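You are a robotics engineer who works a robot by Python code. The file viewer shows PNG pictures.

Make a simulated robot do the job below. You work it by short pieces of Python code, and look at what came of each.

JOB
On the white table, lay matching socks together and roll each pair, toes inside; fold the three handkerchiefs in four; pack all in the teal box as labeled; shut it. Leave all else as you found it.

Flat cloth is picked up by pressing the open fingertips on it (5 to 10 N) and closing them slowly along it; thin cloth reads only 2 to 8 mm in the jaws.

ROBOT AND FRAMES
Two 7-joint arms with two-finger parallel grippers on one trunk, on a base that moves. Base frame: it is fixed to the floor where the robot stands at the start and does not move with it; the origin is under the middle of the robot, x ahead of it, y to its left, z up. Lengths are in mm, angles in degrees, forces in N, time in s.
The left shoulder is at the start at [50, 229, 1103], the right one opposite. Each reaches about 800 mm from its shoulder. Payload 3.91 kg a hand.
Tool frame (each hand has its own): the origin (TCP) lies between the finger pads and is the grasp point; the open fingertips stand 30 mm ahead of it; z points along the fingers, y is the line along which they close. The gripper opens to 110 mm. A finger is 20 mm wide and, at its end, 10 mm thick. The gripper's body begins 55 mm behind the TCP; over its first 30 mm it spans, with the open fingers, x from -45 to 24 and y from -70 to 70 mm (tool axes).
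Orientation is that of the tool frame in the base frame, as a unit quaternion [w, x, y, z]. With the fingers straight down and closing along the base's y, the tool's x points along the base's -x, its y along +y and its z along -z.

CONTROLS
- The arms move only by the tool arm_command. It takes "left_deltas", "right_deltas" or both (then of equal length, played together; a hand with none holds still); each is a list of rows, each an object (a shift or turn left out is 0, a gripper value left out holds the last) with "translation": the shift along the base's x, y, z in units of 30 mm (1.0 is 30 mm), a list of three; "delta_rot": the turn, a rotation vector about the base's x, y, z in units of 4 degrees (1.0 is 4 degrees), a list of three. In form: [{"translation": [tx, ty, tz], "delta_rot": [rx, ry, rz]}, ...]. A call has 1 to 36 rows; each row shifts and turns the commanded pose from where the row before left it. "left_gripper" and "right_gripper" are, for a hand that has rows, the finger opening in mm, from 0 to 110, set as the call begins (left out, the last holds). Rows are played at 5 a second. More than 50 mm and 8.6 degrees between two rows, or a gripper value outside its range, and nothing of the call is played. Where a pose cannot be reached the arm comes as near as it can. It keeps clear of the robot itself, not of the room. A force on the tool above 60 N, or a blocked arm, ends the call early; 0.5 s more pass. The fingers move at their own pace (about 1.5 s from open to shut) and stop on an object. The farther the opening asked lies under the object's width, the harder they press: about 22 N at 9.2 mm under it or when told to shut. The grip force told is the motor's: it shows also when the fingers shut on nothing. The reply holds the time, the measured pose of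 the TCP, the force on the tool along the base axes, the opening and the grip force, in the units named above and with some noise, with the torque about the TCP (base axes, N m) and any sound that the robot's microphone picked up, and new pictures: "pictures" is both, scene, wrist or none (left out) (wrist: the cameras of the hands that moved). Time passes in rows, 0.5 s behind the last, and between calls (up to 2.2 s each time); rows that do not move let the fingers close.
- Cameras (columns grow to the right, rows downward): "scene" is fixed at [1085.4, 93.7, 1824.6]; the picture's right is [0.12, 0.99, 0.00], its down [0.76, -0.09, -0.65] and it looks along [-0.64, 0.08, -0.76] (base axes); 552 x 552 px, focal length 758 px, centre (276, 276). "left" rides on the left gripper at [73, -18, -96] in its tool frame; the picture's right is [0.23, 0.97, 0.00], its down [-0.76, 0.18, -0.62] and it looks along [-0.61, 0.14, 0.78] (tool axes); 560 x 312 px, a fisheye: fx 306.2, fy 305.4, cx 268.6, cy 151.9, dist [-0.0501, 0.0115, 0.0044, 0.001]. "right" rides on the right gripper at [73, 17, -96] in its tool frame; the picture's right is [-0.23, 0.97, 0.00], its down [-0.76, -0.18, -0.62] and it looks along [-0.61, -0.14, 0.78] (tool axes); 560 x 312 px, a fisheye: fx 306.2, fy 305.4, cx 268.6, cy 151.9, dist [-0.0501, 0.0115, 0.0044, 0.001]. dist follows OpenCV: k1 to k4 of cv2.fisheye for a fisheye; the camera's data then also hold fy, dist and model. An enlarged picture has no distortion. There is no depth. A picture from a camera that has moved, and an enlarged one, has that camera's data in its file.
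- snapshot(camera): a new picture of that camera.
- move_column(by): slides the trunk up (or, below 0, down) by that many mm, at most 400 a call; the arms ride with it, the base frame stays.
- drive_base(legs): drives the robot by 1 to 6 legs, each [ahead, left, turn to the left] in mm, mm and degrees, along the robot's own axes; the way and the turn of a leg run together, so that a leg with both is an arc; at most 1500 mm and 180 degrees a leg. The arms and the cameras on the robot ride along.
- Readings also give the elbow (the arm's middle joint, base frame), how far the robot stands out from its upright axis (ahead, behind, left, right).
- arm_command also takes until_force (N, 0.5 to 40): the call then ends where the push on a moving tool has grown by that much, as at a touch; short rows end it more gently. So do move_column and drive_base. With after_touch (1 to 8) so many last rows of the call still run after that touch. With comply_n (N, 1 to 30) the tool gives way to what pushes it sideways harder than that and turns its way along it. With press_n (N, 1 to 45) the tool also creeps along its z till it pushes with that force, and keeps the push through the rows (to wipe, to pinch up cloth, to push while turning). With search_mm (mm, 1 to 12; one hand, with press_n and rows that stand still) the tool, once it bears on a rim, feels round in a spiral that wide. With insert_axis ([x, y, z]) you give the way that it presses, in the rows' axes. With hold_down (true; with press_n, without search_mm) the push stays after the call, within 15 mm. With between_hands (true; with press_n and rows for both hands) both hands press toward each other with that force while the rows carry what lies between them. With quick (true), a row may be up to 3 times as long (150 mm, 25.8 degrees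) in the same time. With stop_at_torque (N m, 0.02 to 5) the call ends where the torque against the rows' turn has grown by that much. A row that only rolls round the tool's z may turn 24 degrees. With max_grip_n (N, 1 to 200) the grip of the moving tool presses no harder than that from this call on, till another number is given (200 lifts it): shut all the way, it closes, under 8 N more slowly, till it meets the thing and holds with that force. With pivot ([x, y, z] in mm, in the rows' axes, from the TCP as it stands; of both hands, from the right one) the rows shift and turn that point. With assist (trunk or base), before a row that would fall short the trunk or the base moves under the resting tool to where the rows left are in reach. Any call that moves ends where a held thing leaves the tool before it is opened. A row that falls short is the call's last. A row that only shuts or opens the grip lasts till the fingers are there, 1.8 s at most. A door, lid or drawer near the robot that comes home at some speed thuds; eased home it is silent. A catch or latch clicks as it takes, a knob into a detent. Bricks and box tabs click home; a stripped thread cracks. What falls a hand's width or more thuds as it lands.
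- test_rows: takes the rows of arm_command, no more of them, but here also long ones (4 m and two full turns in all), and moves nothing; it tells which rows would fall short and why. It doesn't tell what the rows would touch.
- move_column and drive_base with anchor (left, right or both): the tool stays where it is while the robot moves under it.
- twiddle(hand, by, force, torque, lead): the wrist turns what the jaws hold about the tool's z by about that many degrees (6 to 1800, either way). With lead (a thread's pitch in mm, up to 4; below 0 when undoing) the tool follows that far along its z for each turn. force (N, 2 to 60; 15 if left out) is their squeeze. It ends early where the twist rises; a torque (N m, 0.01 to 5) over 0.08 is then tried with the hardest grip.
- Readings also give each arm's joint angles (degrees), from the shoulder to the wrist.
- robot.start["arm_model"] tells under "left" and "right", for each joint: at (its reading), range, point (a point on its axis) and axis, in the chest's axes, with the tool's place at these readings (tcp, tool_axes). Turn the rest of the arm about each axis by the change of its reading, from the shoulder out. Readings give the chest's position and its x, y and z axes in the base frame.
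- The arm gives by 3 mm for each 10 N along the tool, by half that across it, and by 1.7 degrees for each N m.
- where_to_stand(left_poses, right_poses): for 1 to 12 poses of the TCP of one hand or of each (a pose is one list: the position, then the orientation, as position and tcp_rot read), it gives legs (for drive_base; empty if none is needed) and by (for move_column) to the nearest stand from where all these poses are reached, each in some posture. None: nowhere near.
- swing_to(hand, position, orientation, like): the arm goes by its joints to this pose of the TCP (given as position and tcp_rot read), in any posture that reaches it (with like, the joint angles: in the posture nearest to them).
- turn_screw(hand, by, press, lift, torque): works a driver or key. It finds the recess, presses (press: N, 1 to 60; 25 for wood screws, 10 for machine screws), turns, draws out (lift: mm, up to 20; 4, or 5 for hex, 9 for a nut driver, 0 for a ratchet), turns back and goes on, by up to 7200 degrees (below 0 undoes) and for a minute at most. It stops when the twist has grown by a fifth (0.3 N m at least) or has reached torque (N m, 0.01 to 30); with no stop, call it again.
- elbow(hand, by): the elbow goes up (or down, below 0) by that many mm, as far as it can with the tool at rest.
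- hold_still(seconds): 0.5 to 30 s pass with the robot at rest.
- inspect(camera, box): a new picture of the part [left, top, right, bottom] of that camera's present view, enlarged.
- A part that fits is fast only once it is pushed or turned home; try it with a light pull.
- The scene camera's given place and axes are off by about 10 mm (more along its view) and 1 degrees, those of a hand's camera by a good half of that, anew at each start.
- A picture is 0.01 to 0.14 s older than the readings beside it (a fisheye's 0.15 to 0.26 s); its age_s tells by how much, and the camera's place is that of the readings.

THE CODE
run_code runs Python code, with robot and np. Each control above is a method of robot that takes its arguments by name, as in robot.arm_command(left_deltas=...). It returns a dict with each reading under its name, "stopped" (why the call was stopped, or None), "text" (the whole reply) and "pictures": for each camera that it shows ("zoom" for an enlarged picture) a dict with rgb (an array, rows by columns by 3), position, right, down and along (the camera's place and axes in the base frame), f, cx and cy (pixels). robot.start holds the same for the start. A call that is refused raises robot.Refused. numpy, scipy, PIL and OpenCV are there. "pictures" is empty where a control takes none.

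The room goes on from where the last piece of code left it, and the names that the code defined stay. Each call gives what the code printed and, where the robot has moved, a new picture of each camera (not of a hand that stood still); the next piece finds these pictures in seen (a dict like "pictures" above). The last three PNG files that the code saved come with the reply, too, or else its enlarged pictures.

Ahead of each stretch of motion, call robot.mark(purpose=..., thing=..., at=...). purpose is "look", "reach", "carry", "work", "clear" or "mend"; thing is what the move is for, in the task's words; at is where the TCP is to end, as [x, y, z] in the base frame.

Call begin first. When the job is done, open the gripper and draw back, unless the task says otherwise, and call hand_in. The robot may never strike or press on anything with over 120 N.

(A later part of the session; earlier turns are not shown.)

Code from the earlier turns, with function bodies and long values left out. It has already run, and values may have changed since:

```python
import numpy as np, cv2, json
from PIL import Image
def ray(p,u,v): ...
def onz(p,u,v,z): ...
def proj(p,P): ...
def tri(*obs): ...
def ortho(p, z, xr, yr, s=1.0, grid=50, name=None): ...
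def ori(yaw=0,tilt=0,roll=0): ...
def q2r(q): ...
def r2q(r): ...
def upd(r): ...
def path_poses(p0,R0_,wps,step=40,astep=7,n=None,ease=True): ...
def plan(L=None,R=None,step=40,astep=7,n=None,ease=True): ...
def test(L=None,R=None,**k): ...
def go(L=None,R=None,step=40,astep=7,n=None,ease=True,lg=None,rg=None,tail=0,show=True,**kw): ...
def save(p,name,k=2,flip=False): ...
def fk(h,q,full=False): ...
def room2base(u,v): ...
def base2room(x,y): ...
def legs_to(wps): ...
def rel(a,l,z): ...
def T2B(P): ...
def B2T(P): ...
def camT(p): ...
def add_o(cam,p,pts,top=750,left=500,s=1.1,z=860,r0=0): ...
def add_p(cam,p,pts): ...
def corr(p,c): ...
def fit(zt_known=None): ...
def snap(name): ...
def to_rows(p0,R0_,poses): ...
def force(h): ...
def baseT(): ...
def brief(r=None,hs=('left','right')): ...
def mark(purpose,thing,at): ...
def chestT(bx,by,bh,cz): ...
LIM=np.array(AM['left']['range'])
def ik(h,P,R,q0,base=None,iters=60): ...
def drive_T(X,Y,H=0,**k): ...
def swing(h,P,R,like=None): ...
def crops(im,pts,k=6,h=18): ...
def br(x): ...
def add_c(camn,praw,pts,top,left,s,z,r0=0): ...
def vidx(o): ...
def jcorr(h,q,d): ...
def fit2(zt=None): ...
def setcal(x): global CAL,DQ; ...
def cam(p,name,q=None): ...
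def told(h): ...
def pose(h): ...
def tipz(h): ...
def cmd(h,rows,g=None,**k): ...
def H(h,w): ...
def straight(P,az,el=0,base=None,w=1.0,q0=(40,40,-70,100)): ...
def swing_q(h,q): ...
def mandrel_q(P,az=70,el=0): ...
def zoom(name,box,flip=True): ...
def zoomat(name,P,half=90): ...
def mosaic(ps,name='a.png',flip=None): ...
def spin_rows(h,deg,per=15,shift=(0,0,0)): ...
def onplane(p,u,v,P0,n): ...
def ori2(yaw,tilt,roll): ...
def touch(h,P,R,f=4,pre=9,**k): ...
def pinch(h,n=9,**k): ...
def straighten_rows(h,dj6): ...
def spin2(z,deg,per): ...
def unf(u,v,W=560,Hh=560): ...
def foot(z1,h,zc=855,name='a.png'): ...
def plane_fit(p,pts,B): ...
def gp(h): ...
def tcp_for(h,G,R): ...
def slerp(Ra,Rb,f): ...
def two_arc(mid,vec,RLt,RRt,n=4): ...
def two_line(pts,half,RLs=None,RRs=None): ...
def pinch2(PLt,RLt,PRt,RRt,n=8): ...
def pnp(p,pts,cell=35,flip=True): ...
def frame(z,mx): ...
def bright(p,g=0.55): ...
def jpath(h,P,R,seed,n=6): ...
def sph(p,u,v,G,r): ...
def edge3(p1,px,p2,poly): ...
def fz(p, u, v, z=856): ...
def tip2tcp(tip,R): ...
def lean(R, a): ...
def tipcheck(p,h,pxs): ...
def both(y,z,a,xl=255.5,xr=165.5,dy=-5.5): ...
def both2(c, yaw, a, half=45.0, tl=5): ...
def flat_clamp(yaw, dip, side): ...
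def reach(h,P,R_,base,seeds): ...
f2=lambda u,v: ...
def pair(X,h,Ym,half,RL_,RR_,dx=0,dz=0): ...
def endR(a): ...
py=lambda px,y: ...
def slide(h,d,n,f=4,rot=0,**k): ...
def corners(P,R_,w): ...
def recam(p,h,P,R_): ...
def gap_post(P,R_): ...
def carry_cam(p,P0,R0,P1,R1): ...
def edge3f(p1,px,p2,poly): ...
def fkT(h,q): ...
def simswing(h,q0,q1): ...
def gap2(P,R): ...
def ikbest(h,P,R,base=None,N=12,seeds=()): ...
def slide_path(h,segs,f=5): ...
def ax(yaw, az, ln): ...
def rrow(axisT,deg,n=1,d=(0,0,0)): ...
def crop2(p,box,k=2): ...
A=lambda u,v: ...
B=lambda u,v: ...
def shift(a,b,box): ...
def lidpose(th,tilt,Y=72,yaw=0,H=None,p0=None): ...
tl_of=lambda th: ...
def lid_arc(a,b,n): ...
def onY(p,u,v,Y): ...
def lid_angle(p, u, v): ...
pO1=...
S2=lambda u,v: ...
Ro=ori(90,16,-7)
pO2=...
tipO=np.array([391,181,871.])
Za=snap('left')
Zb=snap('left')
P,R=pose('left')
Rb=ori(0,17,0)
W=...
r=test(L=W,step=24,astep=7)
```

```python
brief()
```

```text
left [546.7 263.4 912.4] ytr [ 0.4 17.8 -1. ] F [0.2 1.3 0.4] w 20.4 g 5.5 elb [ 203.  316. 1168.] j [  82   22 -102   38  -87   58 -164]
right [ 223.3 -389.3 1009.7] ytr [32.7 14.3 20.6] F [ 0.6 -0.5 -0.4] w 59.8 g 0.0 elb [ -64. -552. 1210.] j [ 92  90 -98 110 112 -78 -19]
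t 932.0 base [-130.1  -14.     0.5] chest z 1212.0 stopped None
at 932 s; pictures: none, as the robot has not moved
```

```python
s=snap('scene'); save(s,'a.png',k=2)
z=zoomat('scene',[550,200,900],80); save(z,'b.png',k=1.5)
l=snap('left'); save(l,'c.png',k=2,flip=True)
```

```text
at 932 s; pictures: a.png, b.png, c.png
```

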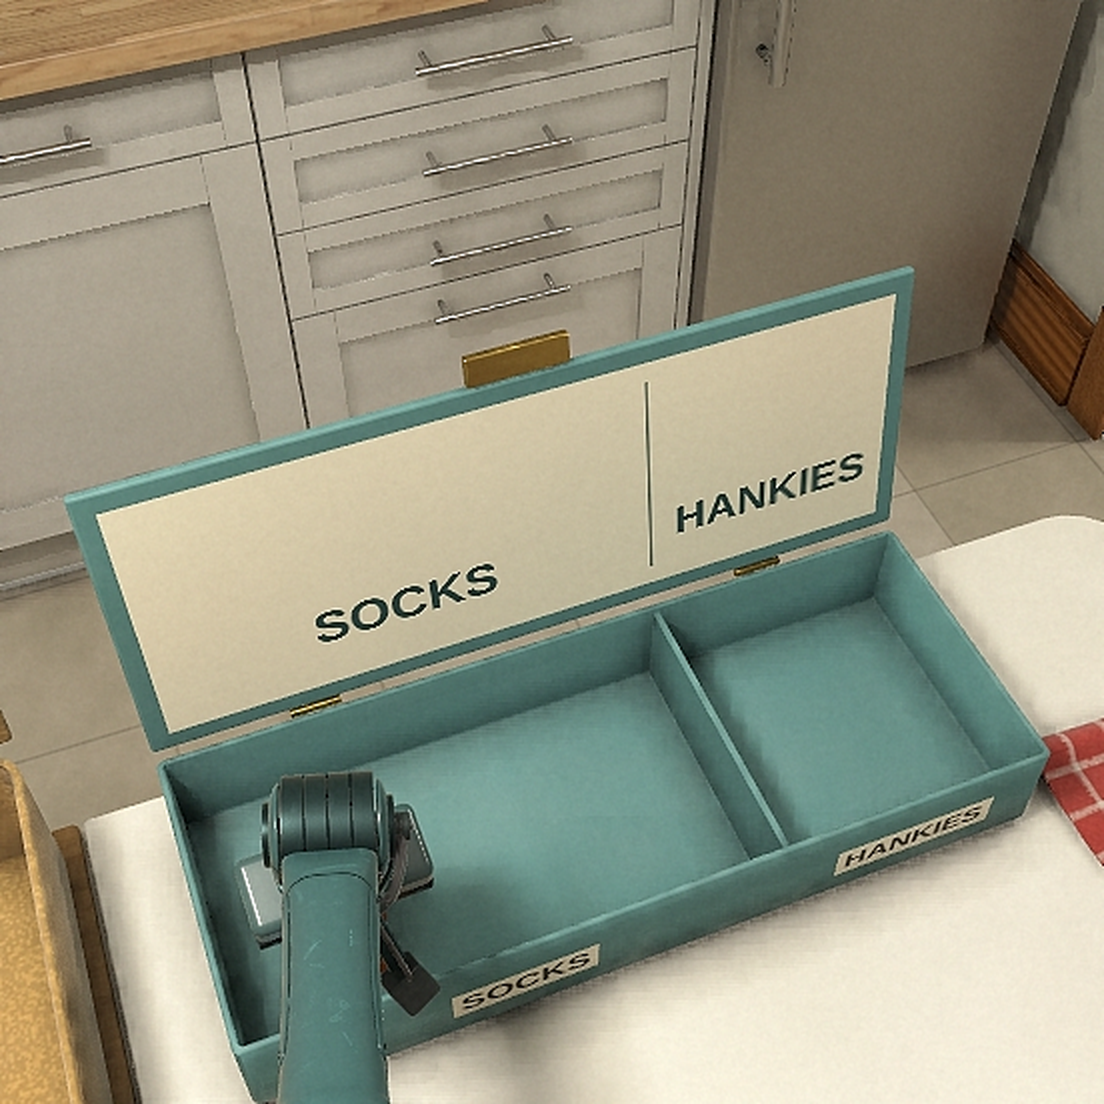

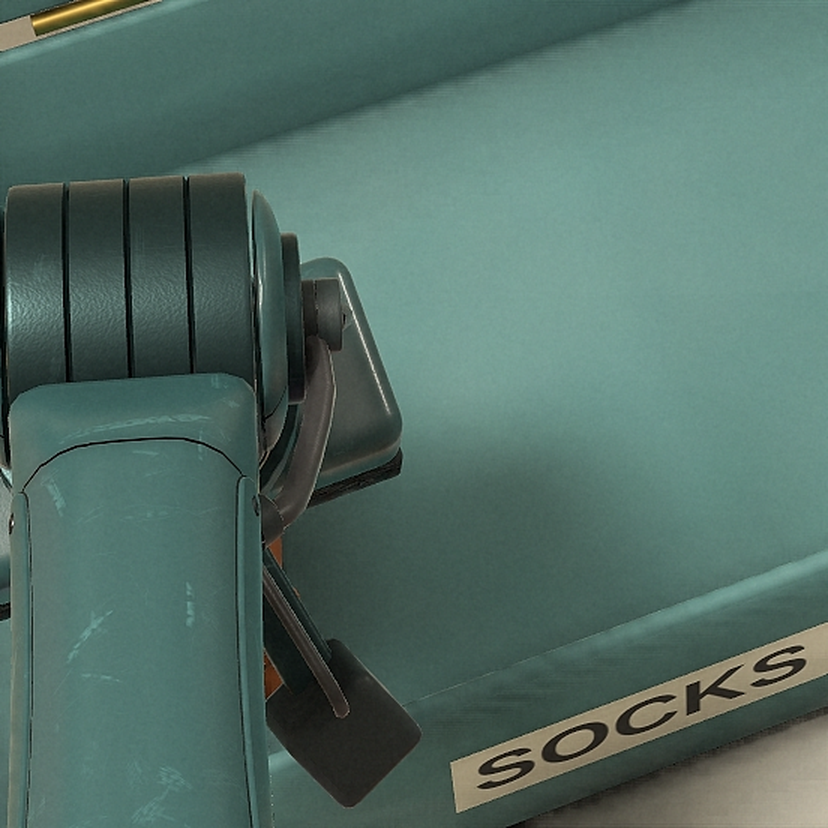

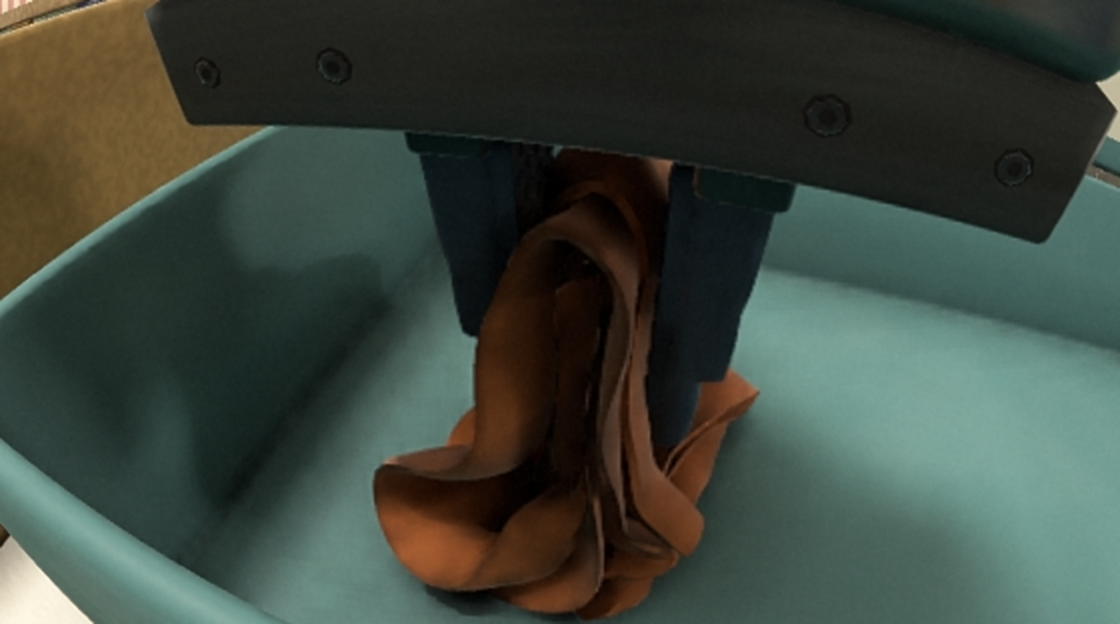

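```python
P,R=pose('left')
mark('carry','orange sock roll into the SOCKS side',[547,250,906])
go(L=[([547,250,906],ori(0,17))],n=4)
mark('clear','orange sock roll',[547,250,906])
robot_r=cmd('left',[{}]*5,g=70)
brief(hs=('left',))
l=snap('left'); save(l,'c.png',k=2,flip=True)
```

```text
left [547.1 250.5 906.6] ytr [-0.1 17.2 -0.1] F [0.2 2.1 2.7] w 20.6 g 6.1 elb [ 207.  303. 1165.] j [  82   20 -102   36  -88   59 -163]
t 933.3 base [-130.1  -13.9    0.5] chest z 1212.0 stopped None
left [547.5 250.5 905.8] ytr [-0.1 16.7  0.2] F [0.  1.3 0.1] w 70.1 g 0.0 elb [ 207.  301. 1164.] j [  82   19 -102   35  -88   59 -164]
t 935.4 base [-130.1  -14.     0.5] chest z 1211.9 stopped None
at 935 s; pictures: scene, left, c.png
```

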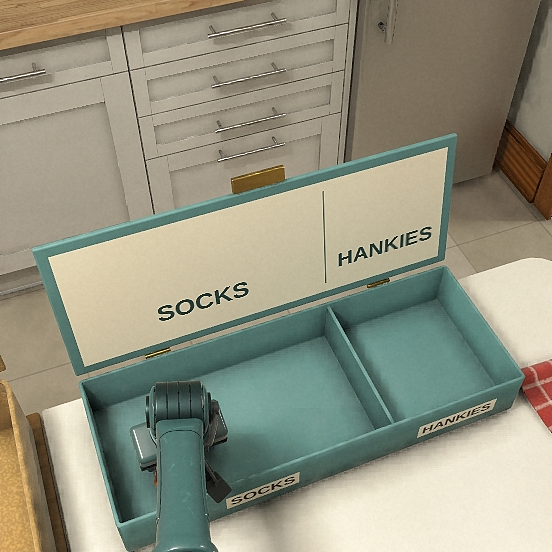

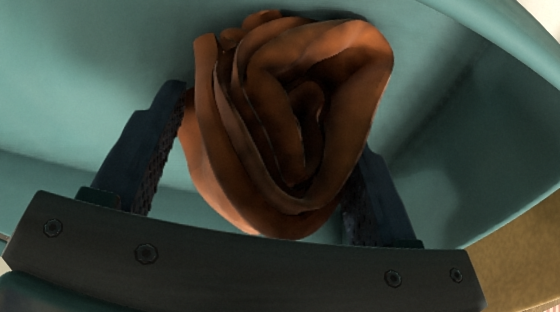

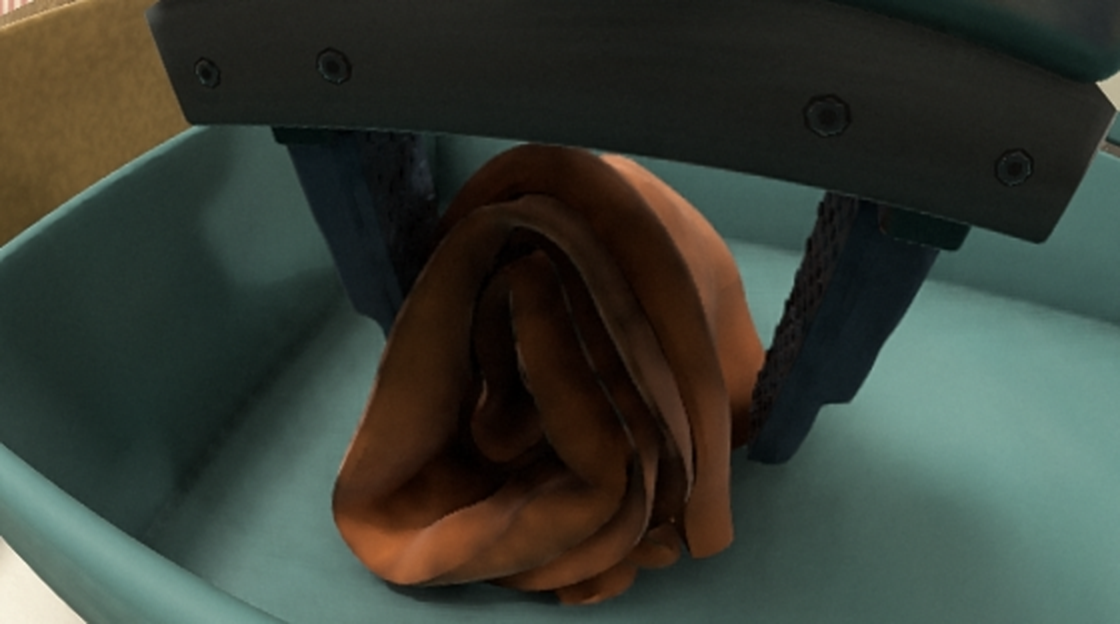

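```python
mark('clear','orange sock roll',[500,255,1030])
go(L=[([547,250,912],ori(0,17)),([522,250,990],ori(0,17)),([495,255,1030],ori(8,17))],lg=88,step=30)
l=snap('left'); save(l,'c.png',k=2,flip=True)
z=zoomat('scene',[550,250,900],70); save(z,'b.png',k=1.5)
```

```text
left [ 495.4  252.7 1030.6] ytr [ 7.7 17.4 -0.2] F [0.1 1.2 0. ] w 88.2 g 0.1 elb [ 174.  378. 1249.] j [ 100   35 -108   68  -90   69 -139]
t 937.2 base [-130.1  -14.     0.5] chest z 1208.5 stopped None
at 937 s; pictures: scene, left, c.png, b.png
```

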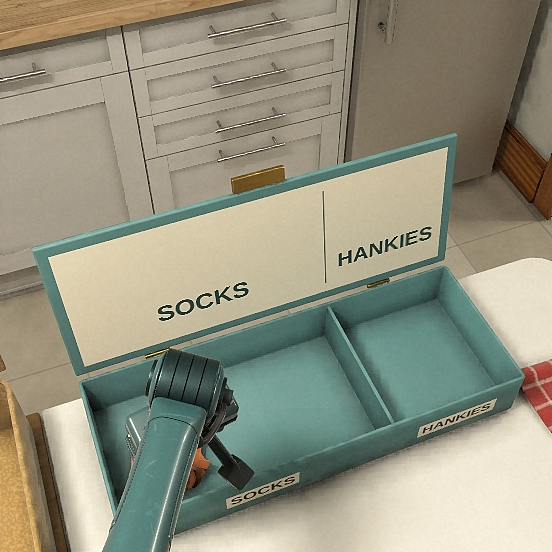

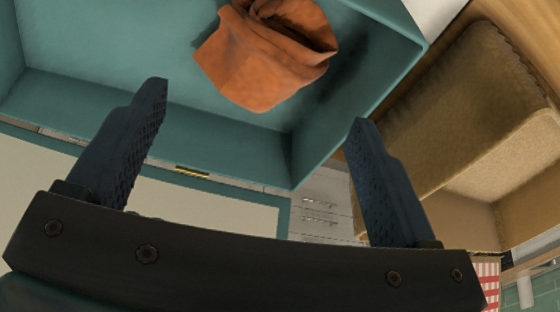

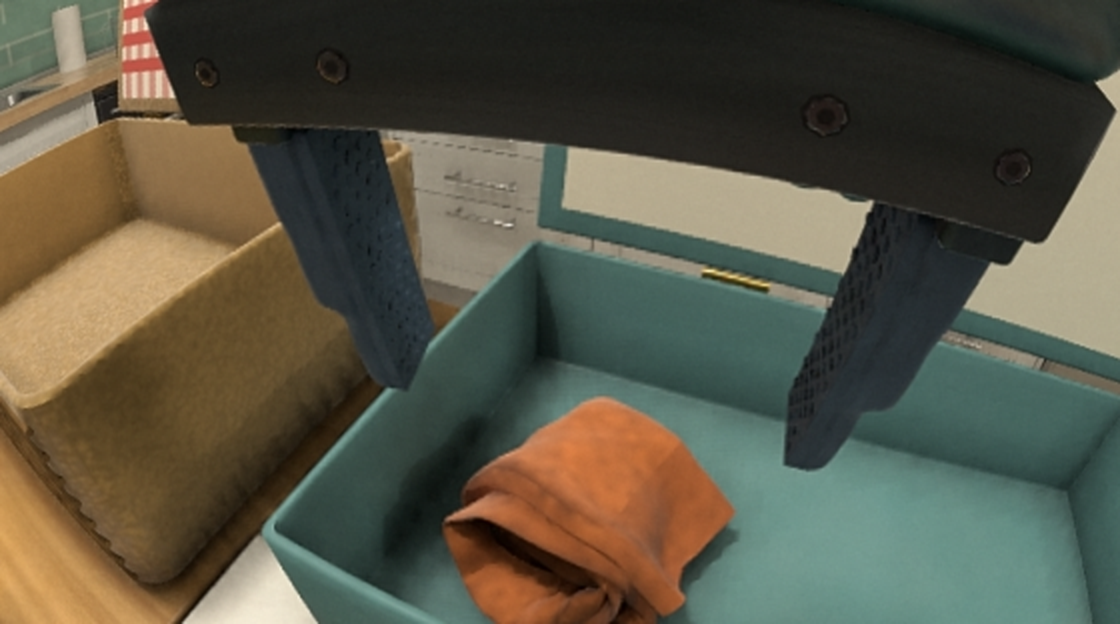

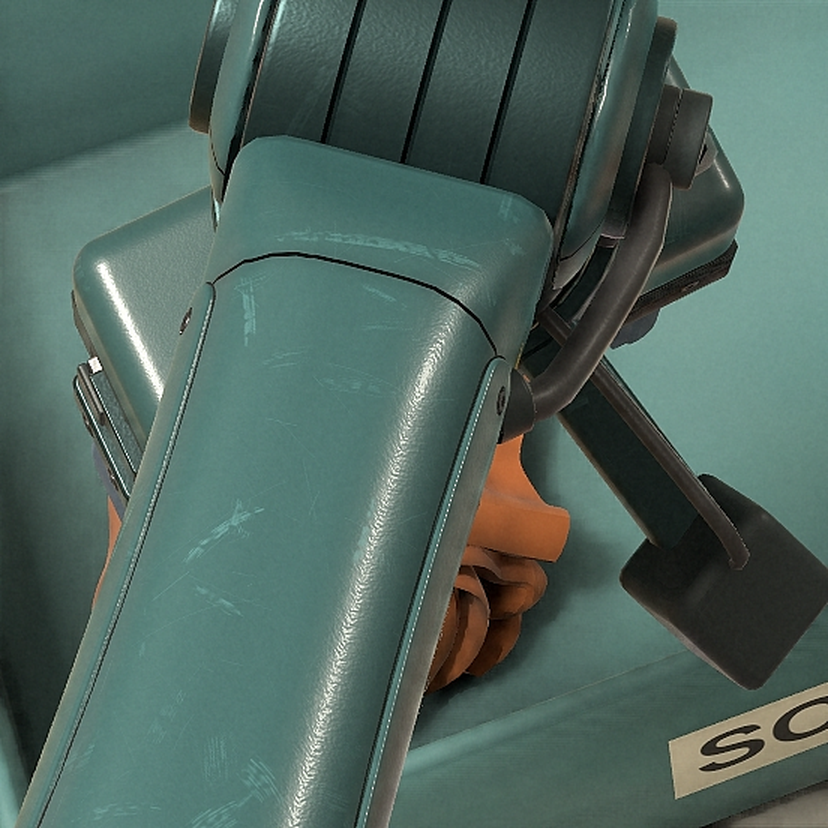

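```python
W=[([400,280,1030],ori(40,17)),([250,305,975],ori(90,16))]
test(L=W)
mark('reach','purple sock roll',[250,305,975])
go(L=W,lg=110)
l=snap('left'); save(l,'c.png',k=2,flip=True)
z=zoomat('scene',[550,250,900],60); save(z,'b.png',k=1.5); zo=z
```

```text
15 rows: every row is in reach
left [249.2 301.8 975.3] ytr [89.9 14.9  0.5] F [0.1 1.2 0.9] w 110.0 g 0.1 elb [  75.  478. 1243.] j [ 104   61 -117  119 -100   87  -33]
t 940.7 base [-130.1  -14.     0.5] chest z 1212.9 stopped None
at 941 s; pictures: scene, left, c.png, b.png
```

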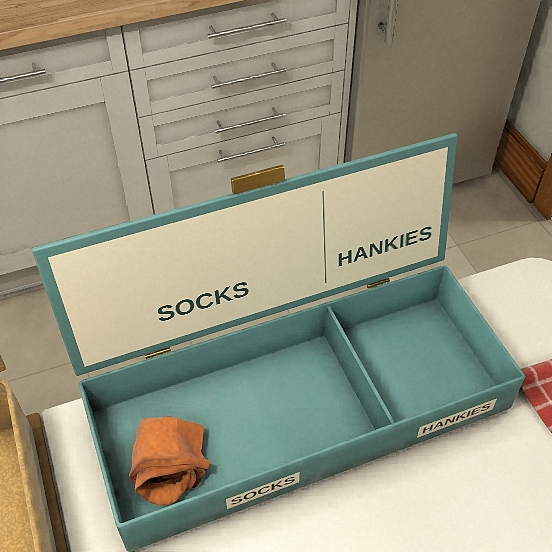

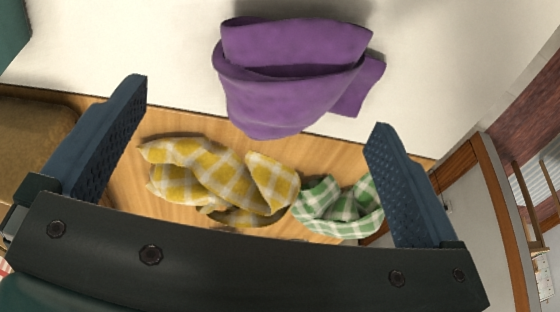

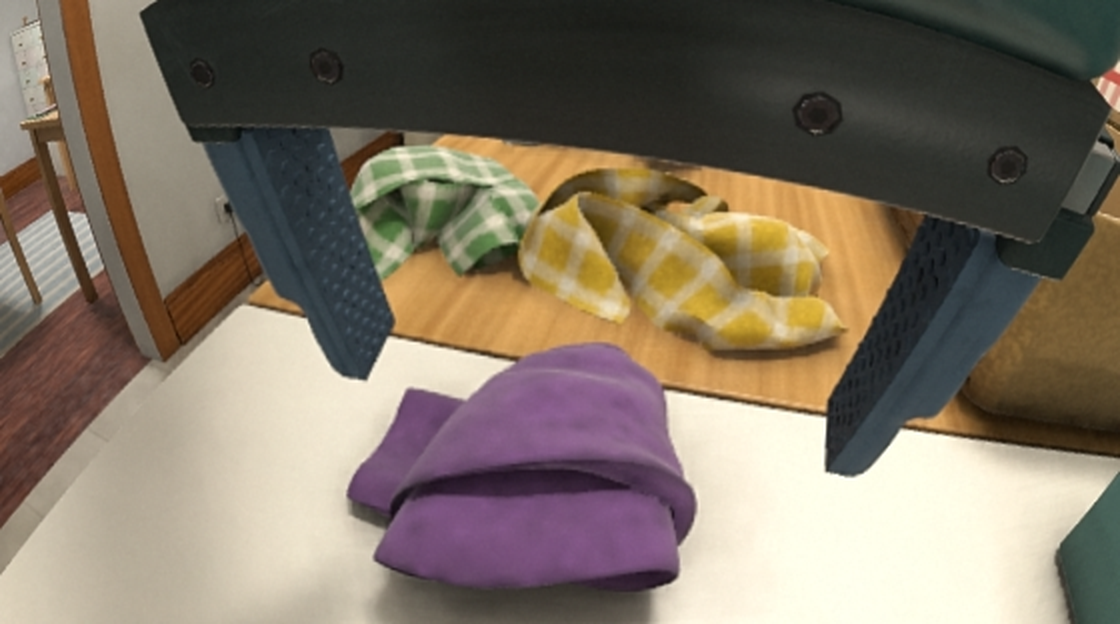

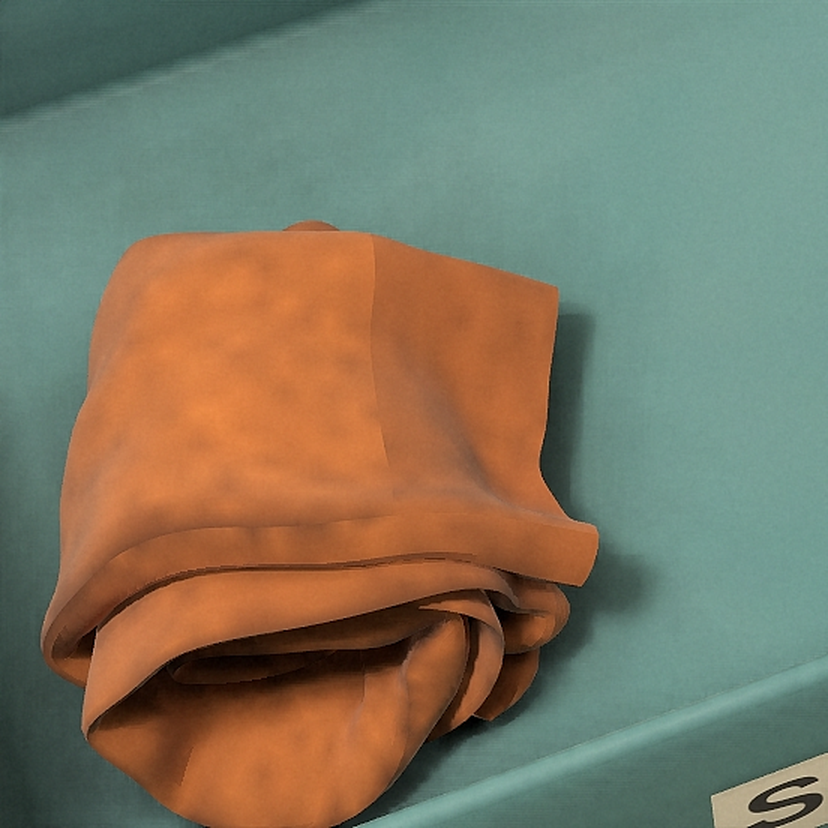

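```python
lp1=l
for nm,(u,v,z) in dict(nearR=(375,558,868),farR=(678,580,868),farMid=(697,505,875),nearMid=(392,500,875),top=(600,345,880),tail1=(348,495,858),tail2=(408,390,858),nearTop=(470,398,875),farTop=(662,385,875),seam=(540,465,890)).items():
    print(nm,fz(l,u,v,z).round())
corners(np.array([250,335,886.]),ori(90,16),110)
```

```text
nearR [181. 291. 868.]
farR [282. 311. 868.]
farMid [284. 339. 875.]
nearMid [180. 312. 875.]
top [233. 411. 880.]
tail1 [154. 318. 858.]
tail2 [152. 381. 858.]
nearTop [189. 369. 875.]
farTop [263. 399. 875.]
seam [229. 332. 890.]
tip lowest [315. 334. 854.] X [185. 315.] Y [334. 353.]
body lowest [320. 297. 932.] X [180. 320.] Y [297. 363.]
cam lowest [260. 220. 931.] X [205. 260.] Y [206. 266.]
at 941 s; pictures: none, as the robot has not moved
```

```python
Rp=ori(96,16)
Pg=tip2tcp([232,350,861],Rp)
mark('reach','purple sock roll',Pg)
go(L=[(Pg+[0,-8,34],Rp)],step=25)
l=snap('left'); save(l,'c.png',k=2,flip=True); lp2=l
P,R=pose('left')
im=Image.open('c.png'); from PIL import ImageDraw
d=ImageDraw.Draw(im)
for sy in (-55,55):
    pts=[]
    for sx in (-10,10):
        Q=Pg+Rp.apply([sx,sy,30]); u,v=proj(l,Q); pts.append(((559-u)*2,(311-v)*2))
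    d.line(pts,fill=(255,0,0),width=3)
im.save('c.png')
```

```text
left [233.1 334.4 922.7] ytr [96.1 16.1  0. ] F [0.3 1.1 1.2] w 110.0 g 0.1 elb [  59.  490. 1222.] j [  97   65 -120  118 -107   82  -29]
t 941.9 base [-130.1  -14.     0.5] chest z 1212.8 stopped None
at 942 s; pictures: scene, left, c.png
```

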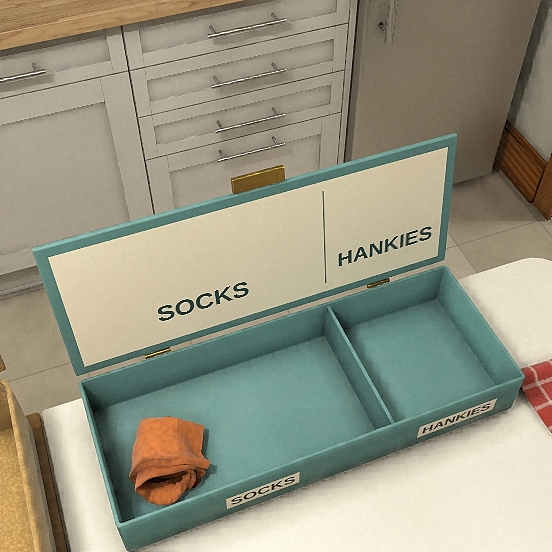

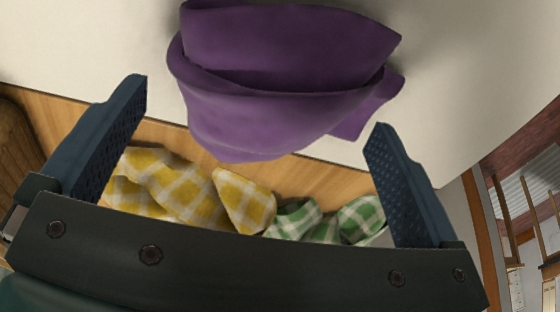

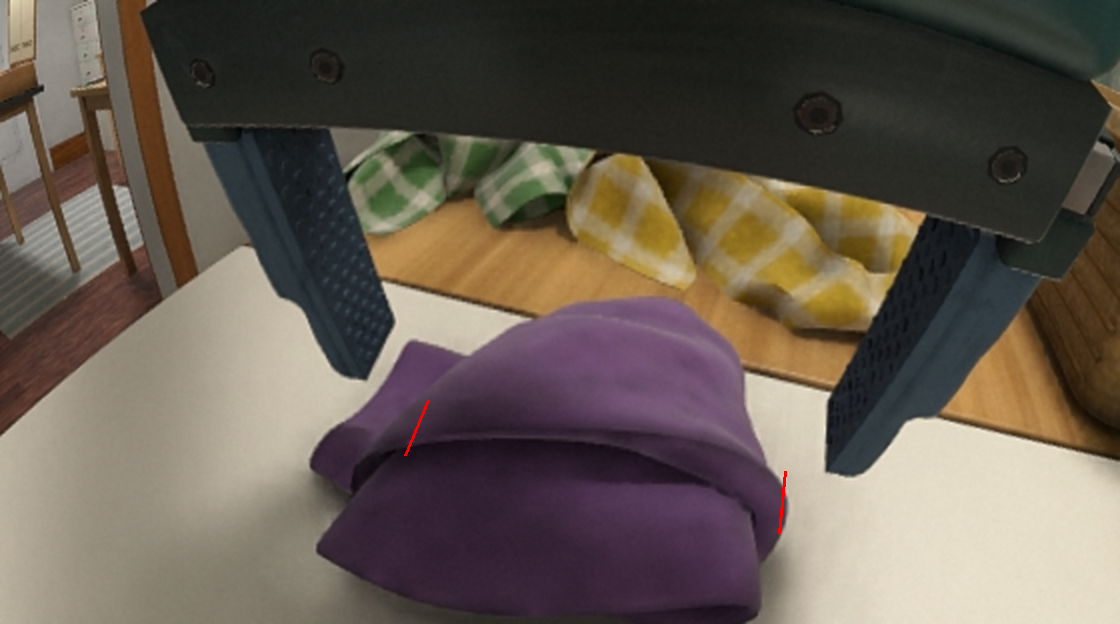

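```python
for nm,a,b in [('nearcorner',(375,558),(317,548)),('farcorner',(678,580),(758,615)),('farbulge',(697,505),(787,510)),('tail1',(348,495),(311,465)),('tail2',(408,390),(408,342)),('wrapnear',(392,500),(355,468)),('topfar',(605,344),(660,297)),('fartop',(662,385),(742,365))]:
    print(nm,tri((lp1,*f2(*a)),(lp2,*f2(*b))))
print(Pg+Rp.apply([0,-55,30]),Pg+Rp.apply([0,55,30]))
```

```text
nearcorner (array([186.4, 285.6, 879.6]), [0.3, 0.3])
farcorner (array([280.6, 303.7, 882.6]), [0.9, 0.9])
farbulge (array([282.1, 329.3, 888.6]), [0.5, 0.5])
tail1 (array([153.8, 317.9, 858.3]), [0.2, 0.2])
tail2 (array([157.2, 373. , 867. ]), [0.0, 0.0])
wrapnear (array([184.4, 307. , 884.2]), [0.7, 0.7])
topfar (array([235.7, 402.3, 888.4]), [1.1, 1.1])
fartop (array([264.3, 402.5, 870.5]), [1.5, 1.5])
[286.7 355.7 861. ] [177.3 344.3 861. ]
at 942 s; pictures: none, as the robot has not moved
```

```python
go(L=[(Pg+[0,0,1],Rp)],n=5)
l=snap('left'); 
cmd('left',[{}]*9,g=0,max_grip_n=7); brief(hs=('left',))
l2=snap('left'); mosaic([l,l2],'a.png'); save(l2,'c.png',k=2,flip=True)
```

```text
left [232.6 342.2 891.3] ytr [96.  16.1  0. ] F [0.3 1.1 1.1] w 110.0 g 0.1 elb [  62.  488. 1211.] j [  93   64 -122  115 -110   78  -29]
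t 943.3 base [-130.1  -14.     0.5] chest z 1212.8 stopped None
left [232.  341.5 892. ] ytr [96.1 15.9 -0.1] F [0.9 1.1 2.3] w 23.1 g 5.2 elb [  61.  488. 1210.] j [  93   64 -121  115 -111   78  -29]
t 950.4 base [-130.1  -14.     0.5] chest z 1212.8 stopped None
at 951 s; pictures: scene, left, a.png, c.png
```

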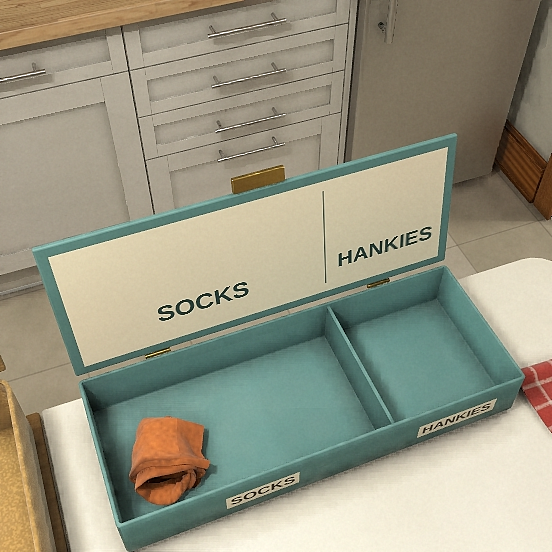

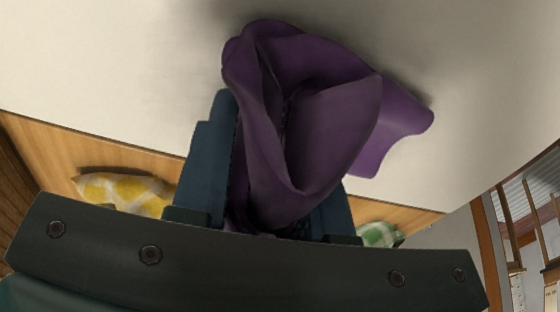

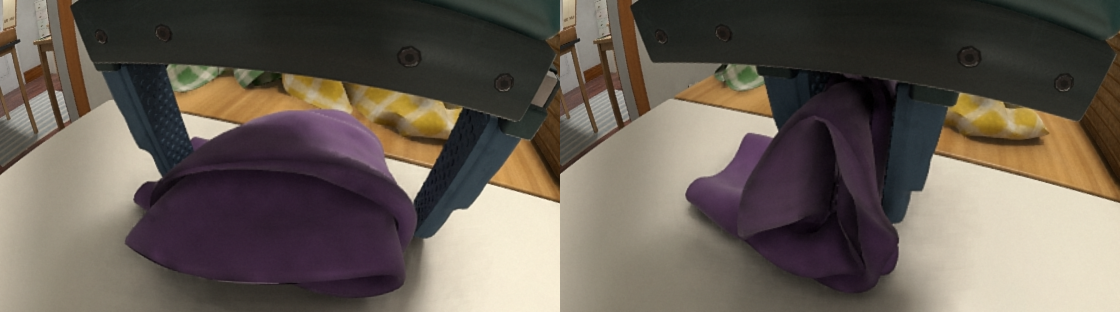

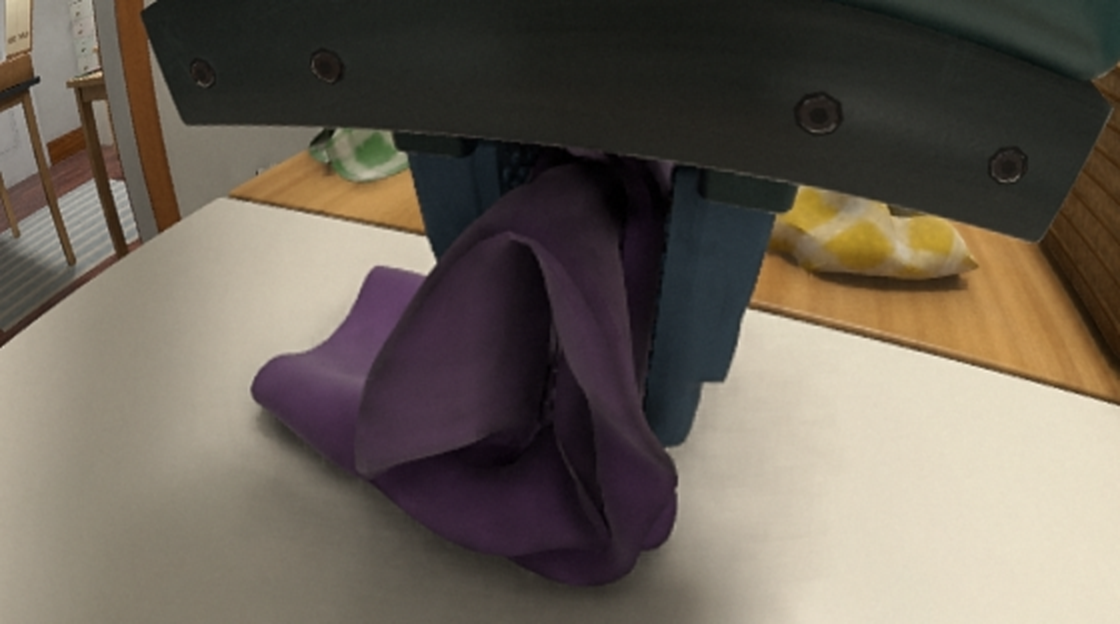

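```python
W=[([226,338,940],Rp),([240,325,1030],ori(88,16)),([370,240,1070],ori(45,17)),([520,150,1055],ori(4,17))]
test(L=W)
q,e,el=ik('left',[548,90,906],ori(0,17),[82,22,-102,38,-87,58,-164]); print(q.round(),e)
q,e,el=ik('left',[548,130,960],ori(0,17),[82,22,-102,38,-87,58,-164]); print(q.round(),e)
q,e,el=ik('left',[540,90,906],ori(0,19),[82,22,-102,38,-87,58,-164]); print(q.round(),e)
print(LIM)
```

```text
19 rows: every row is in reach
[  81.    1. -105.   28.  -90.   60. -150.] 0.0439821494110643
[  88.   11. -104.   41.  -89.   64. -148.] 0.09087966908769894
[  83.    6. -107.   39.  -93.   58. -142.] 0.012701920199025838
[[ -66.  170.]
 [ -23.  147.]
 [-147.  147.]
 [   2.  144.]
 [-164.  164.]
 [-115.  115.]
 [-172.  172.]]
at 954 s; pictures: scene
```

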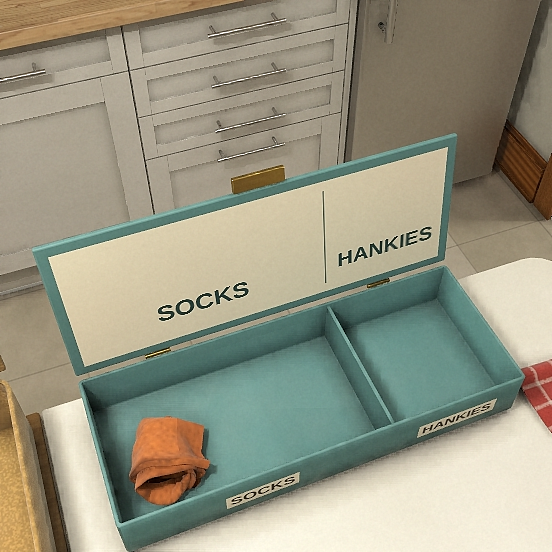

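```python
mark('carry','purple sock roll into the SOCKS side',[548,90,906])
W=[([226,338,940],Rp),([240,325,1030],ori(88,16)),([370,240,1070],ori(45,17)),([535,140,1055],ori(2,17))]
go(L=W,step=30,astep=5)
l=snap('left'); save(l,'c.png',k=2,flip=True); lp3=l
z=zoomat('scene',[550,170,930],80); save(z,'b.png',k=1.5); zp3=z
```

```text
left [ 536.9  143.1 1054.4] ytr [ 1.8 17.8 -0.5] F [-0.1  1.  -0.6] w 20.6 g 5.8 elb [ 214.  281. 1245.] j [  97   16 -101   49  -90   73 -145]
t 959.3 base [-130.1  -14.     0.5] chest z 1211.9 stopped None
at 962 s; pictures: scene, left, c.png, b.png
```

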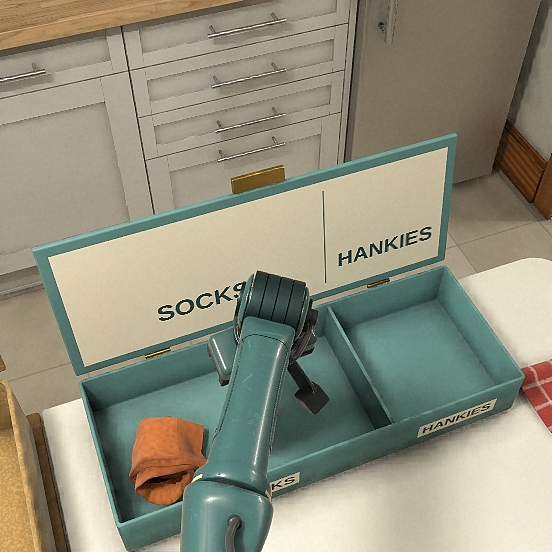

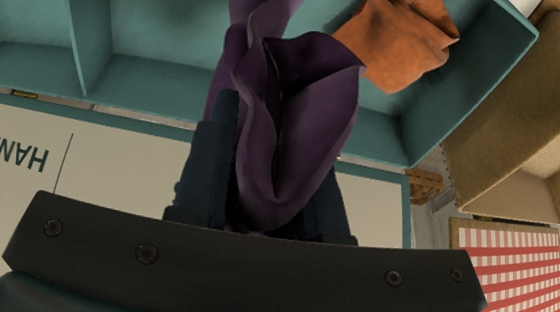

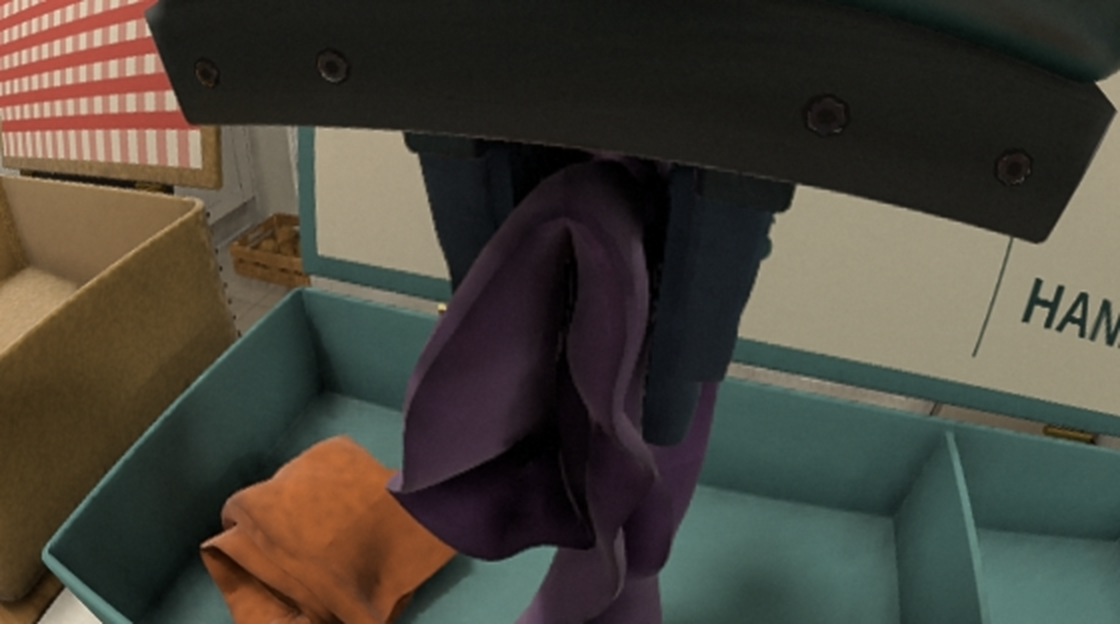

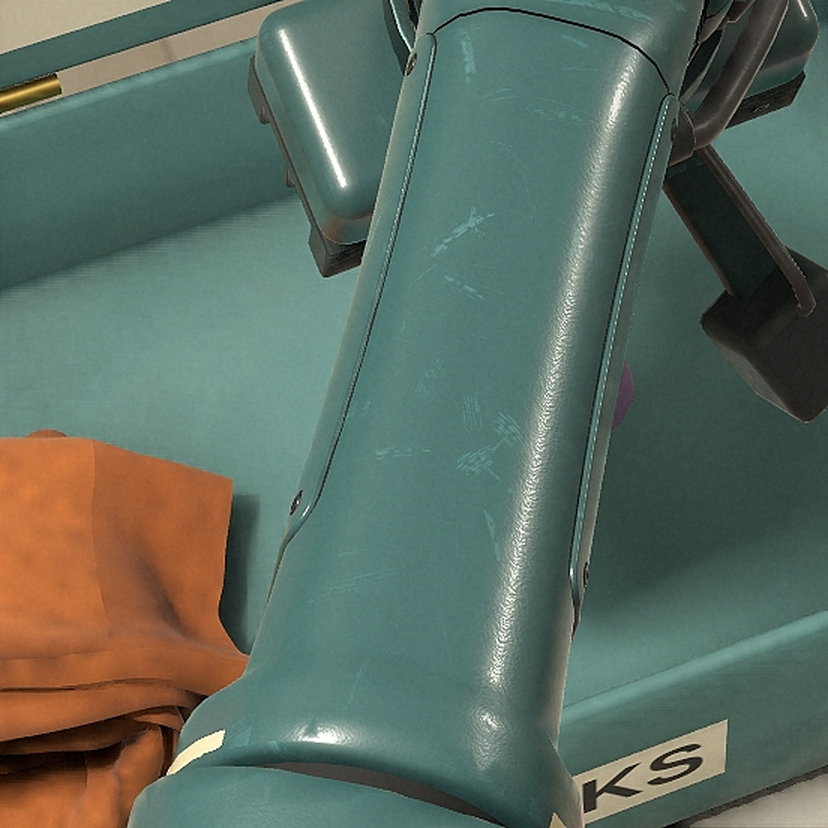

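```python
r=snap('right'); save(r,'a.png',k=2,flip=True)
print(f2(*[0,0]), proj(r,[545,140,1000]), proj(r,[545,140,940]))
for nm,a,b in [('cuffcorner',(463,548),(233,480))]:
    pass
print(zp3['rgb'].shape, zo['rgb'].shape)
```

```text
(559.25, 311.25) [415.5 250.9] [402.2 230.4]
(552, 552, 3) (552, 552, 3)
at 962 s; pictures: a.png
```

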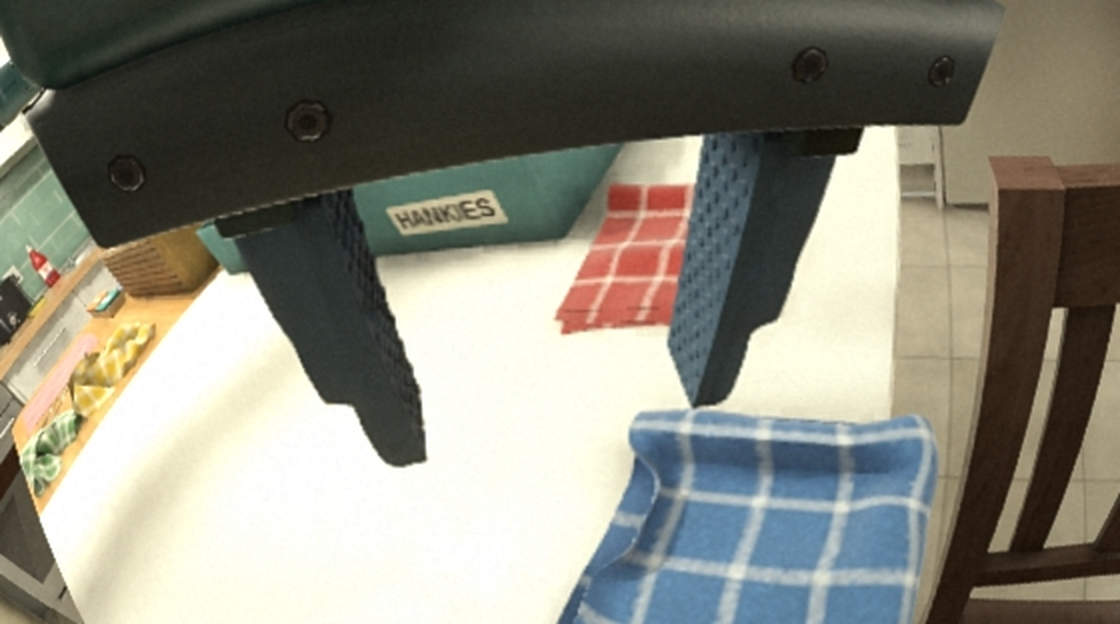

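```python
print('orange cuff',onz(zo,598/1.5,530/1.5,885).round(),onz(zo,558/1.5,288/1.5,875).round())
Rb=ori(0,17.5)
W=[([546,150,995],Rb),([547,140,972],Rb),([547,118,945],Rb)]
test(L=W+[([547,78,908],Rb)])
go(L=W,step=14)
l=snap('left'); save(l,'c.png',k=2,flip=True); lp4=l
```

```text
orange cuff [522. 223. 885.] [581. 213. 875.]
6 rows: every row is in reach
left [546.9 118.7 944.8] ytr [ 0.4 17.6  0.1] F [ 0.2  1.2 -0.3] w 20.6 g 5.8 elb [ 221.  237. 1184.] j [  86    7 -103   37  -92   64 -148]
t 964.1 base [-130.1  -14.     0.5] chest z 1211.9 stopped None
at 965 s; pictures: scene, left, c.png
```

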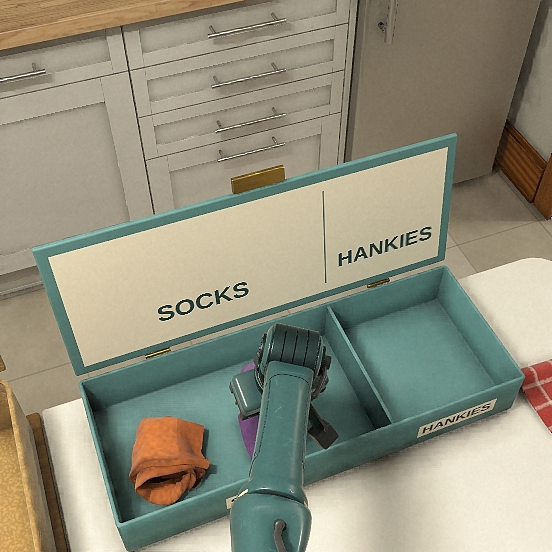

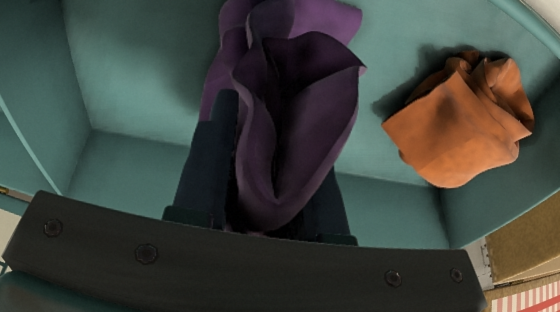

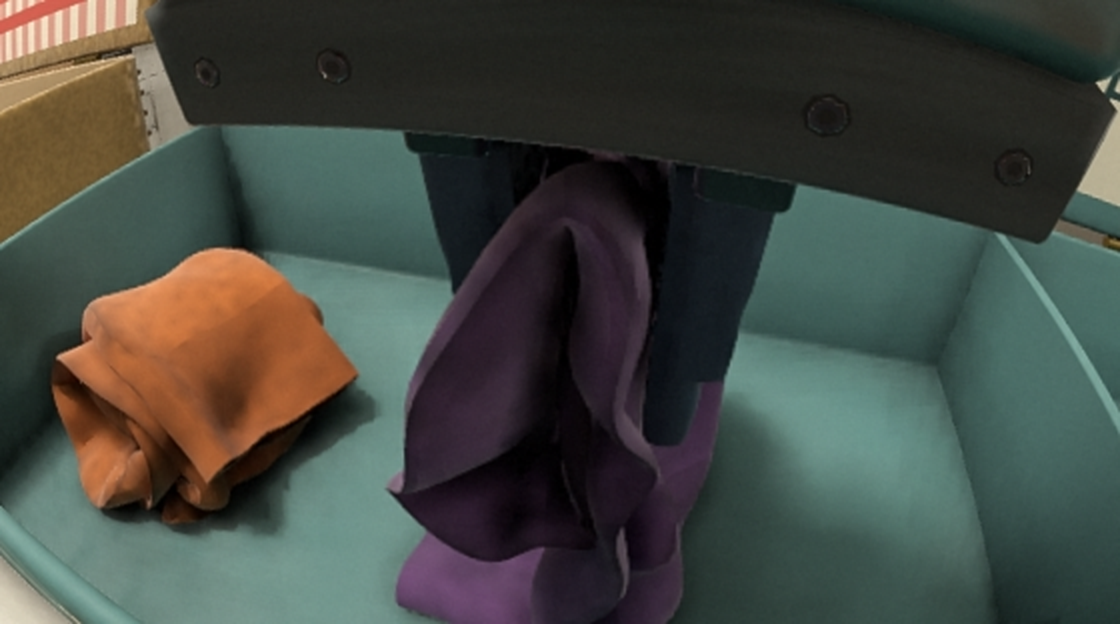

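```python
print('tail',fz(l,400,590,867).round(),fz(l,425,535,867).round())
print('orange cuff corner far',tri((lp4,*f2(357,373)),(zo,558/1.5,288/1.5)))
print('orange cuff corner near',tri((lp4,*f2(212,482)),(zo,585/1.5,585/1.5)))
print('orange top corner',tri((lp4,*f2(55,357)),(lp3,*f2(201,547))))
print('orange top',tri((lp4,*f2(225,248)),(lp3,*f2(340,436))))
go(L=[([547,100,923],Rb),([547,88,905],Rb)],step=12)
l=snap('left'); save(l,'c.png',k=2,flip=True); lp5=l
```

```text
tail [517. 161. 867.] [537. 162. 867.]
orange cuff corner far (array([585. , 211.7, 874.1]), [3.3, 3.3])
orange cuff corner near (array([519.1, 228.4, 876.8]), [2.5, 2.5])
orange top corner (array([519.8, 306.2, 904.6]), [2.0, 2.0])
orange top (array([602.7, 277.4, 910.1]), [2.2, 2.2])
left [547.4  88.4 905. ] ytr [-0.1 17.   0.3] F [0.1 1.7 0.9] w 20.6 g 5.7 elb [ 217.  184. 1156.] j [  80   -2 -102   22  -92   62 -153]
t 967.9 base [-130.2  -13.9    0.5] chest z 1211.9 stopped None
at 968 s; pictures: scene, left, c.png
```

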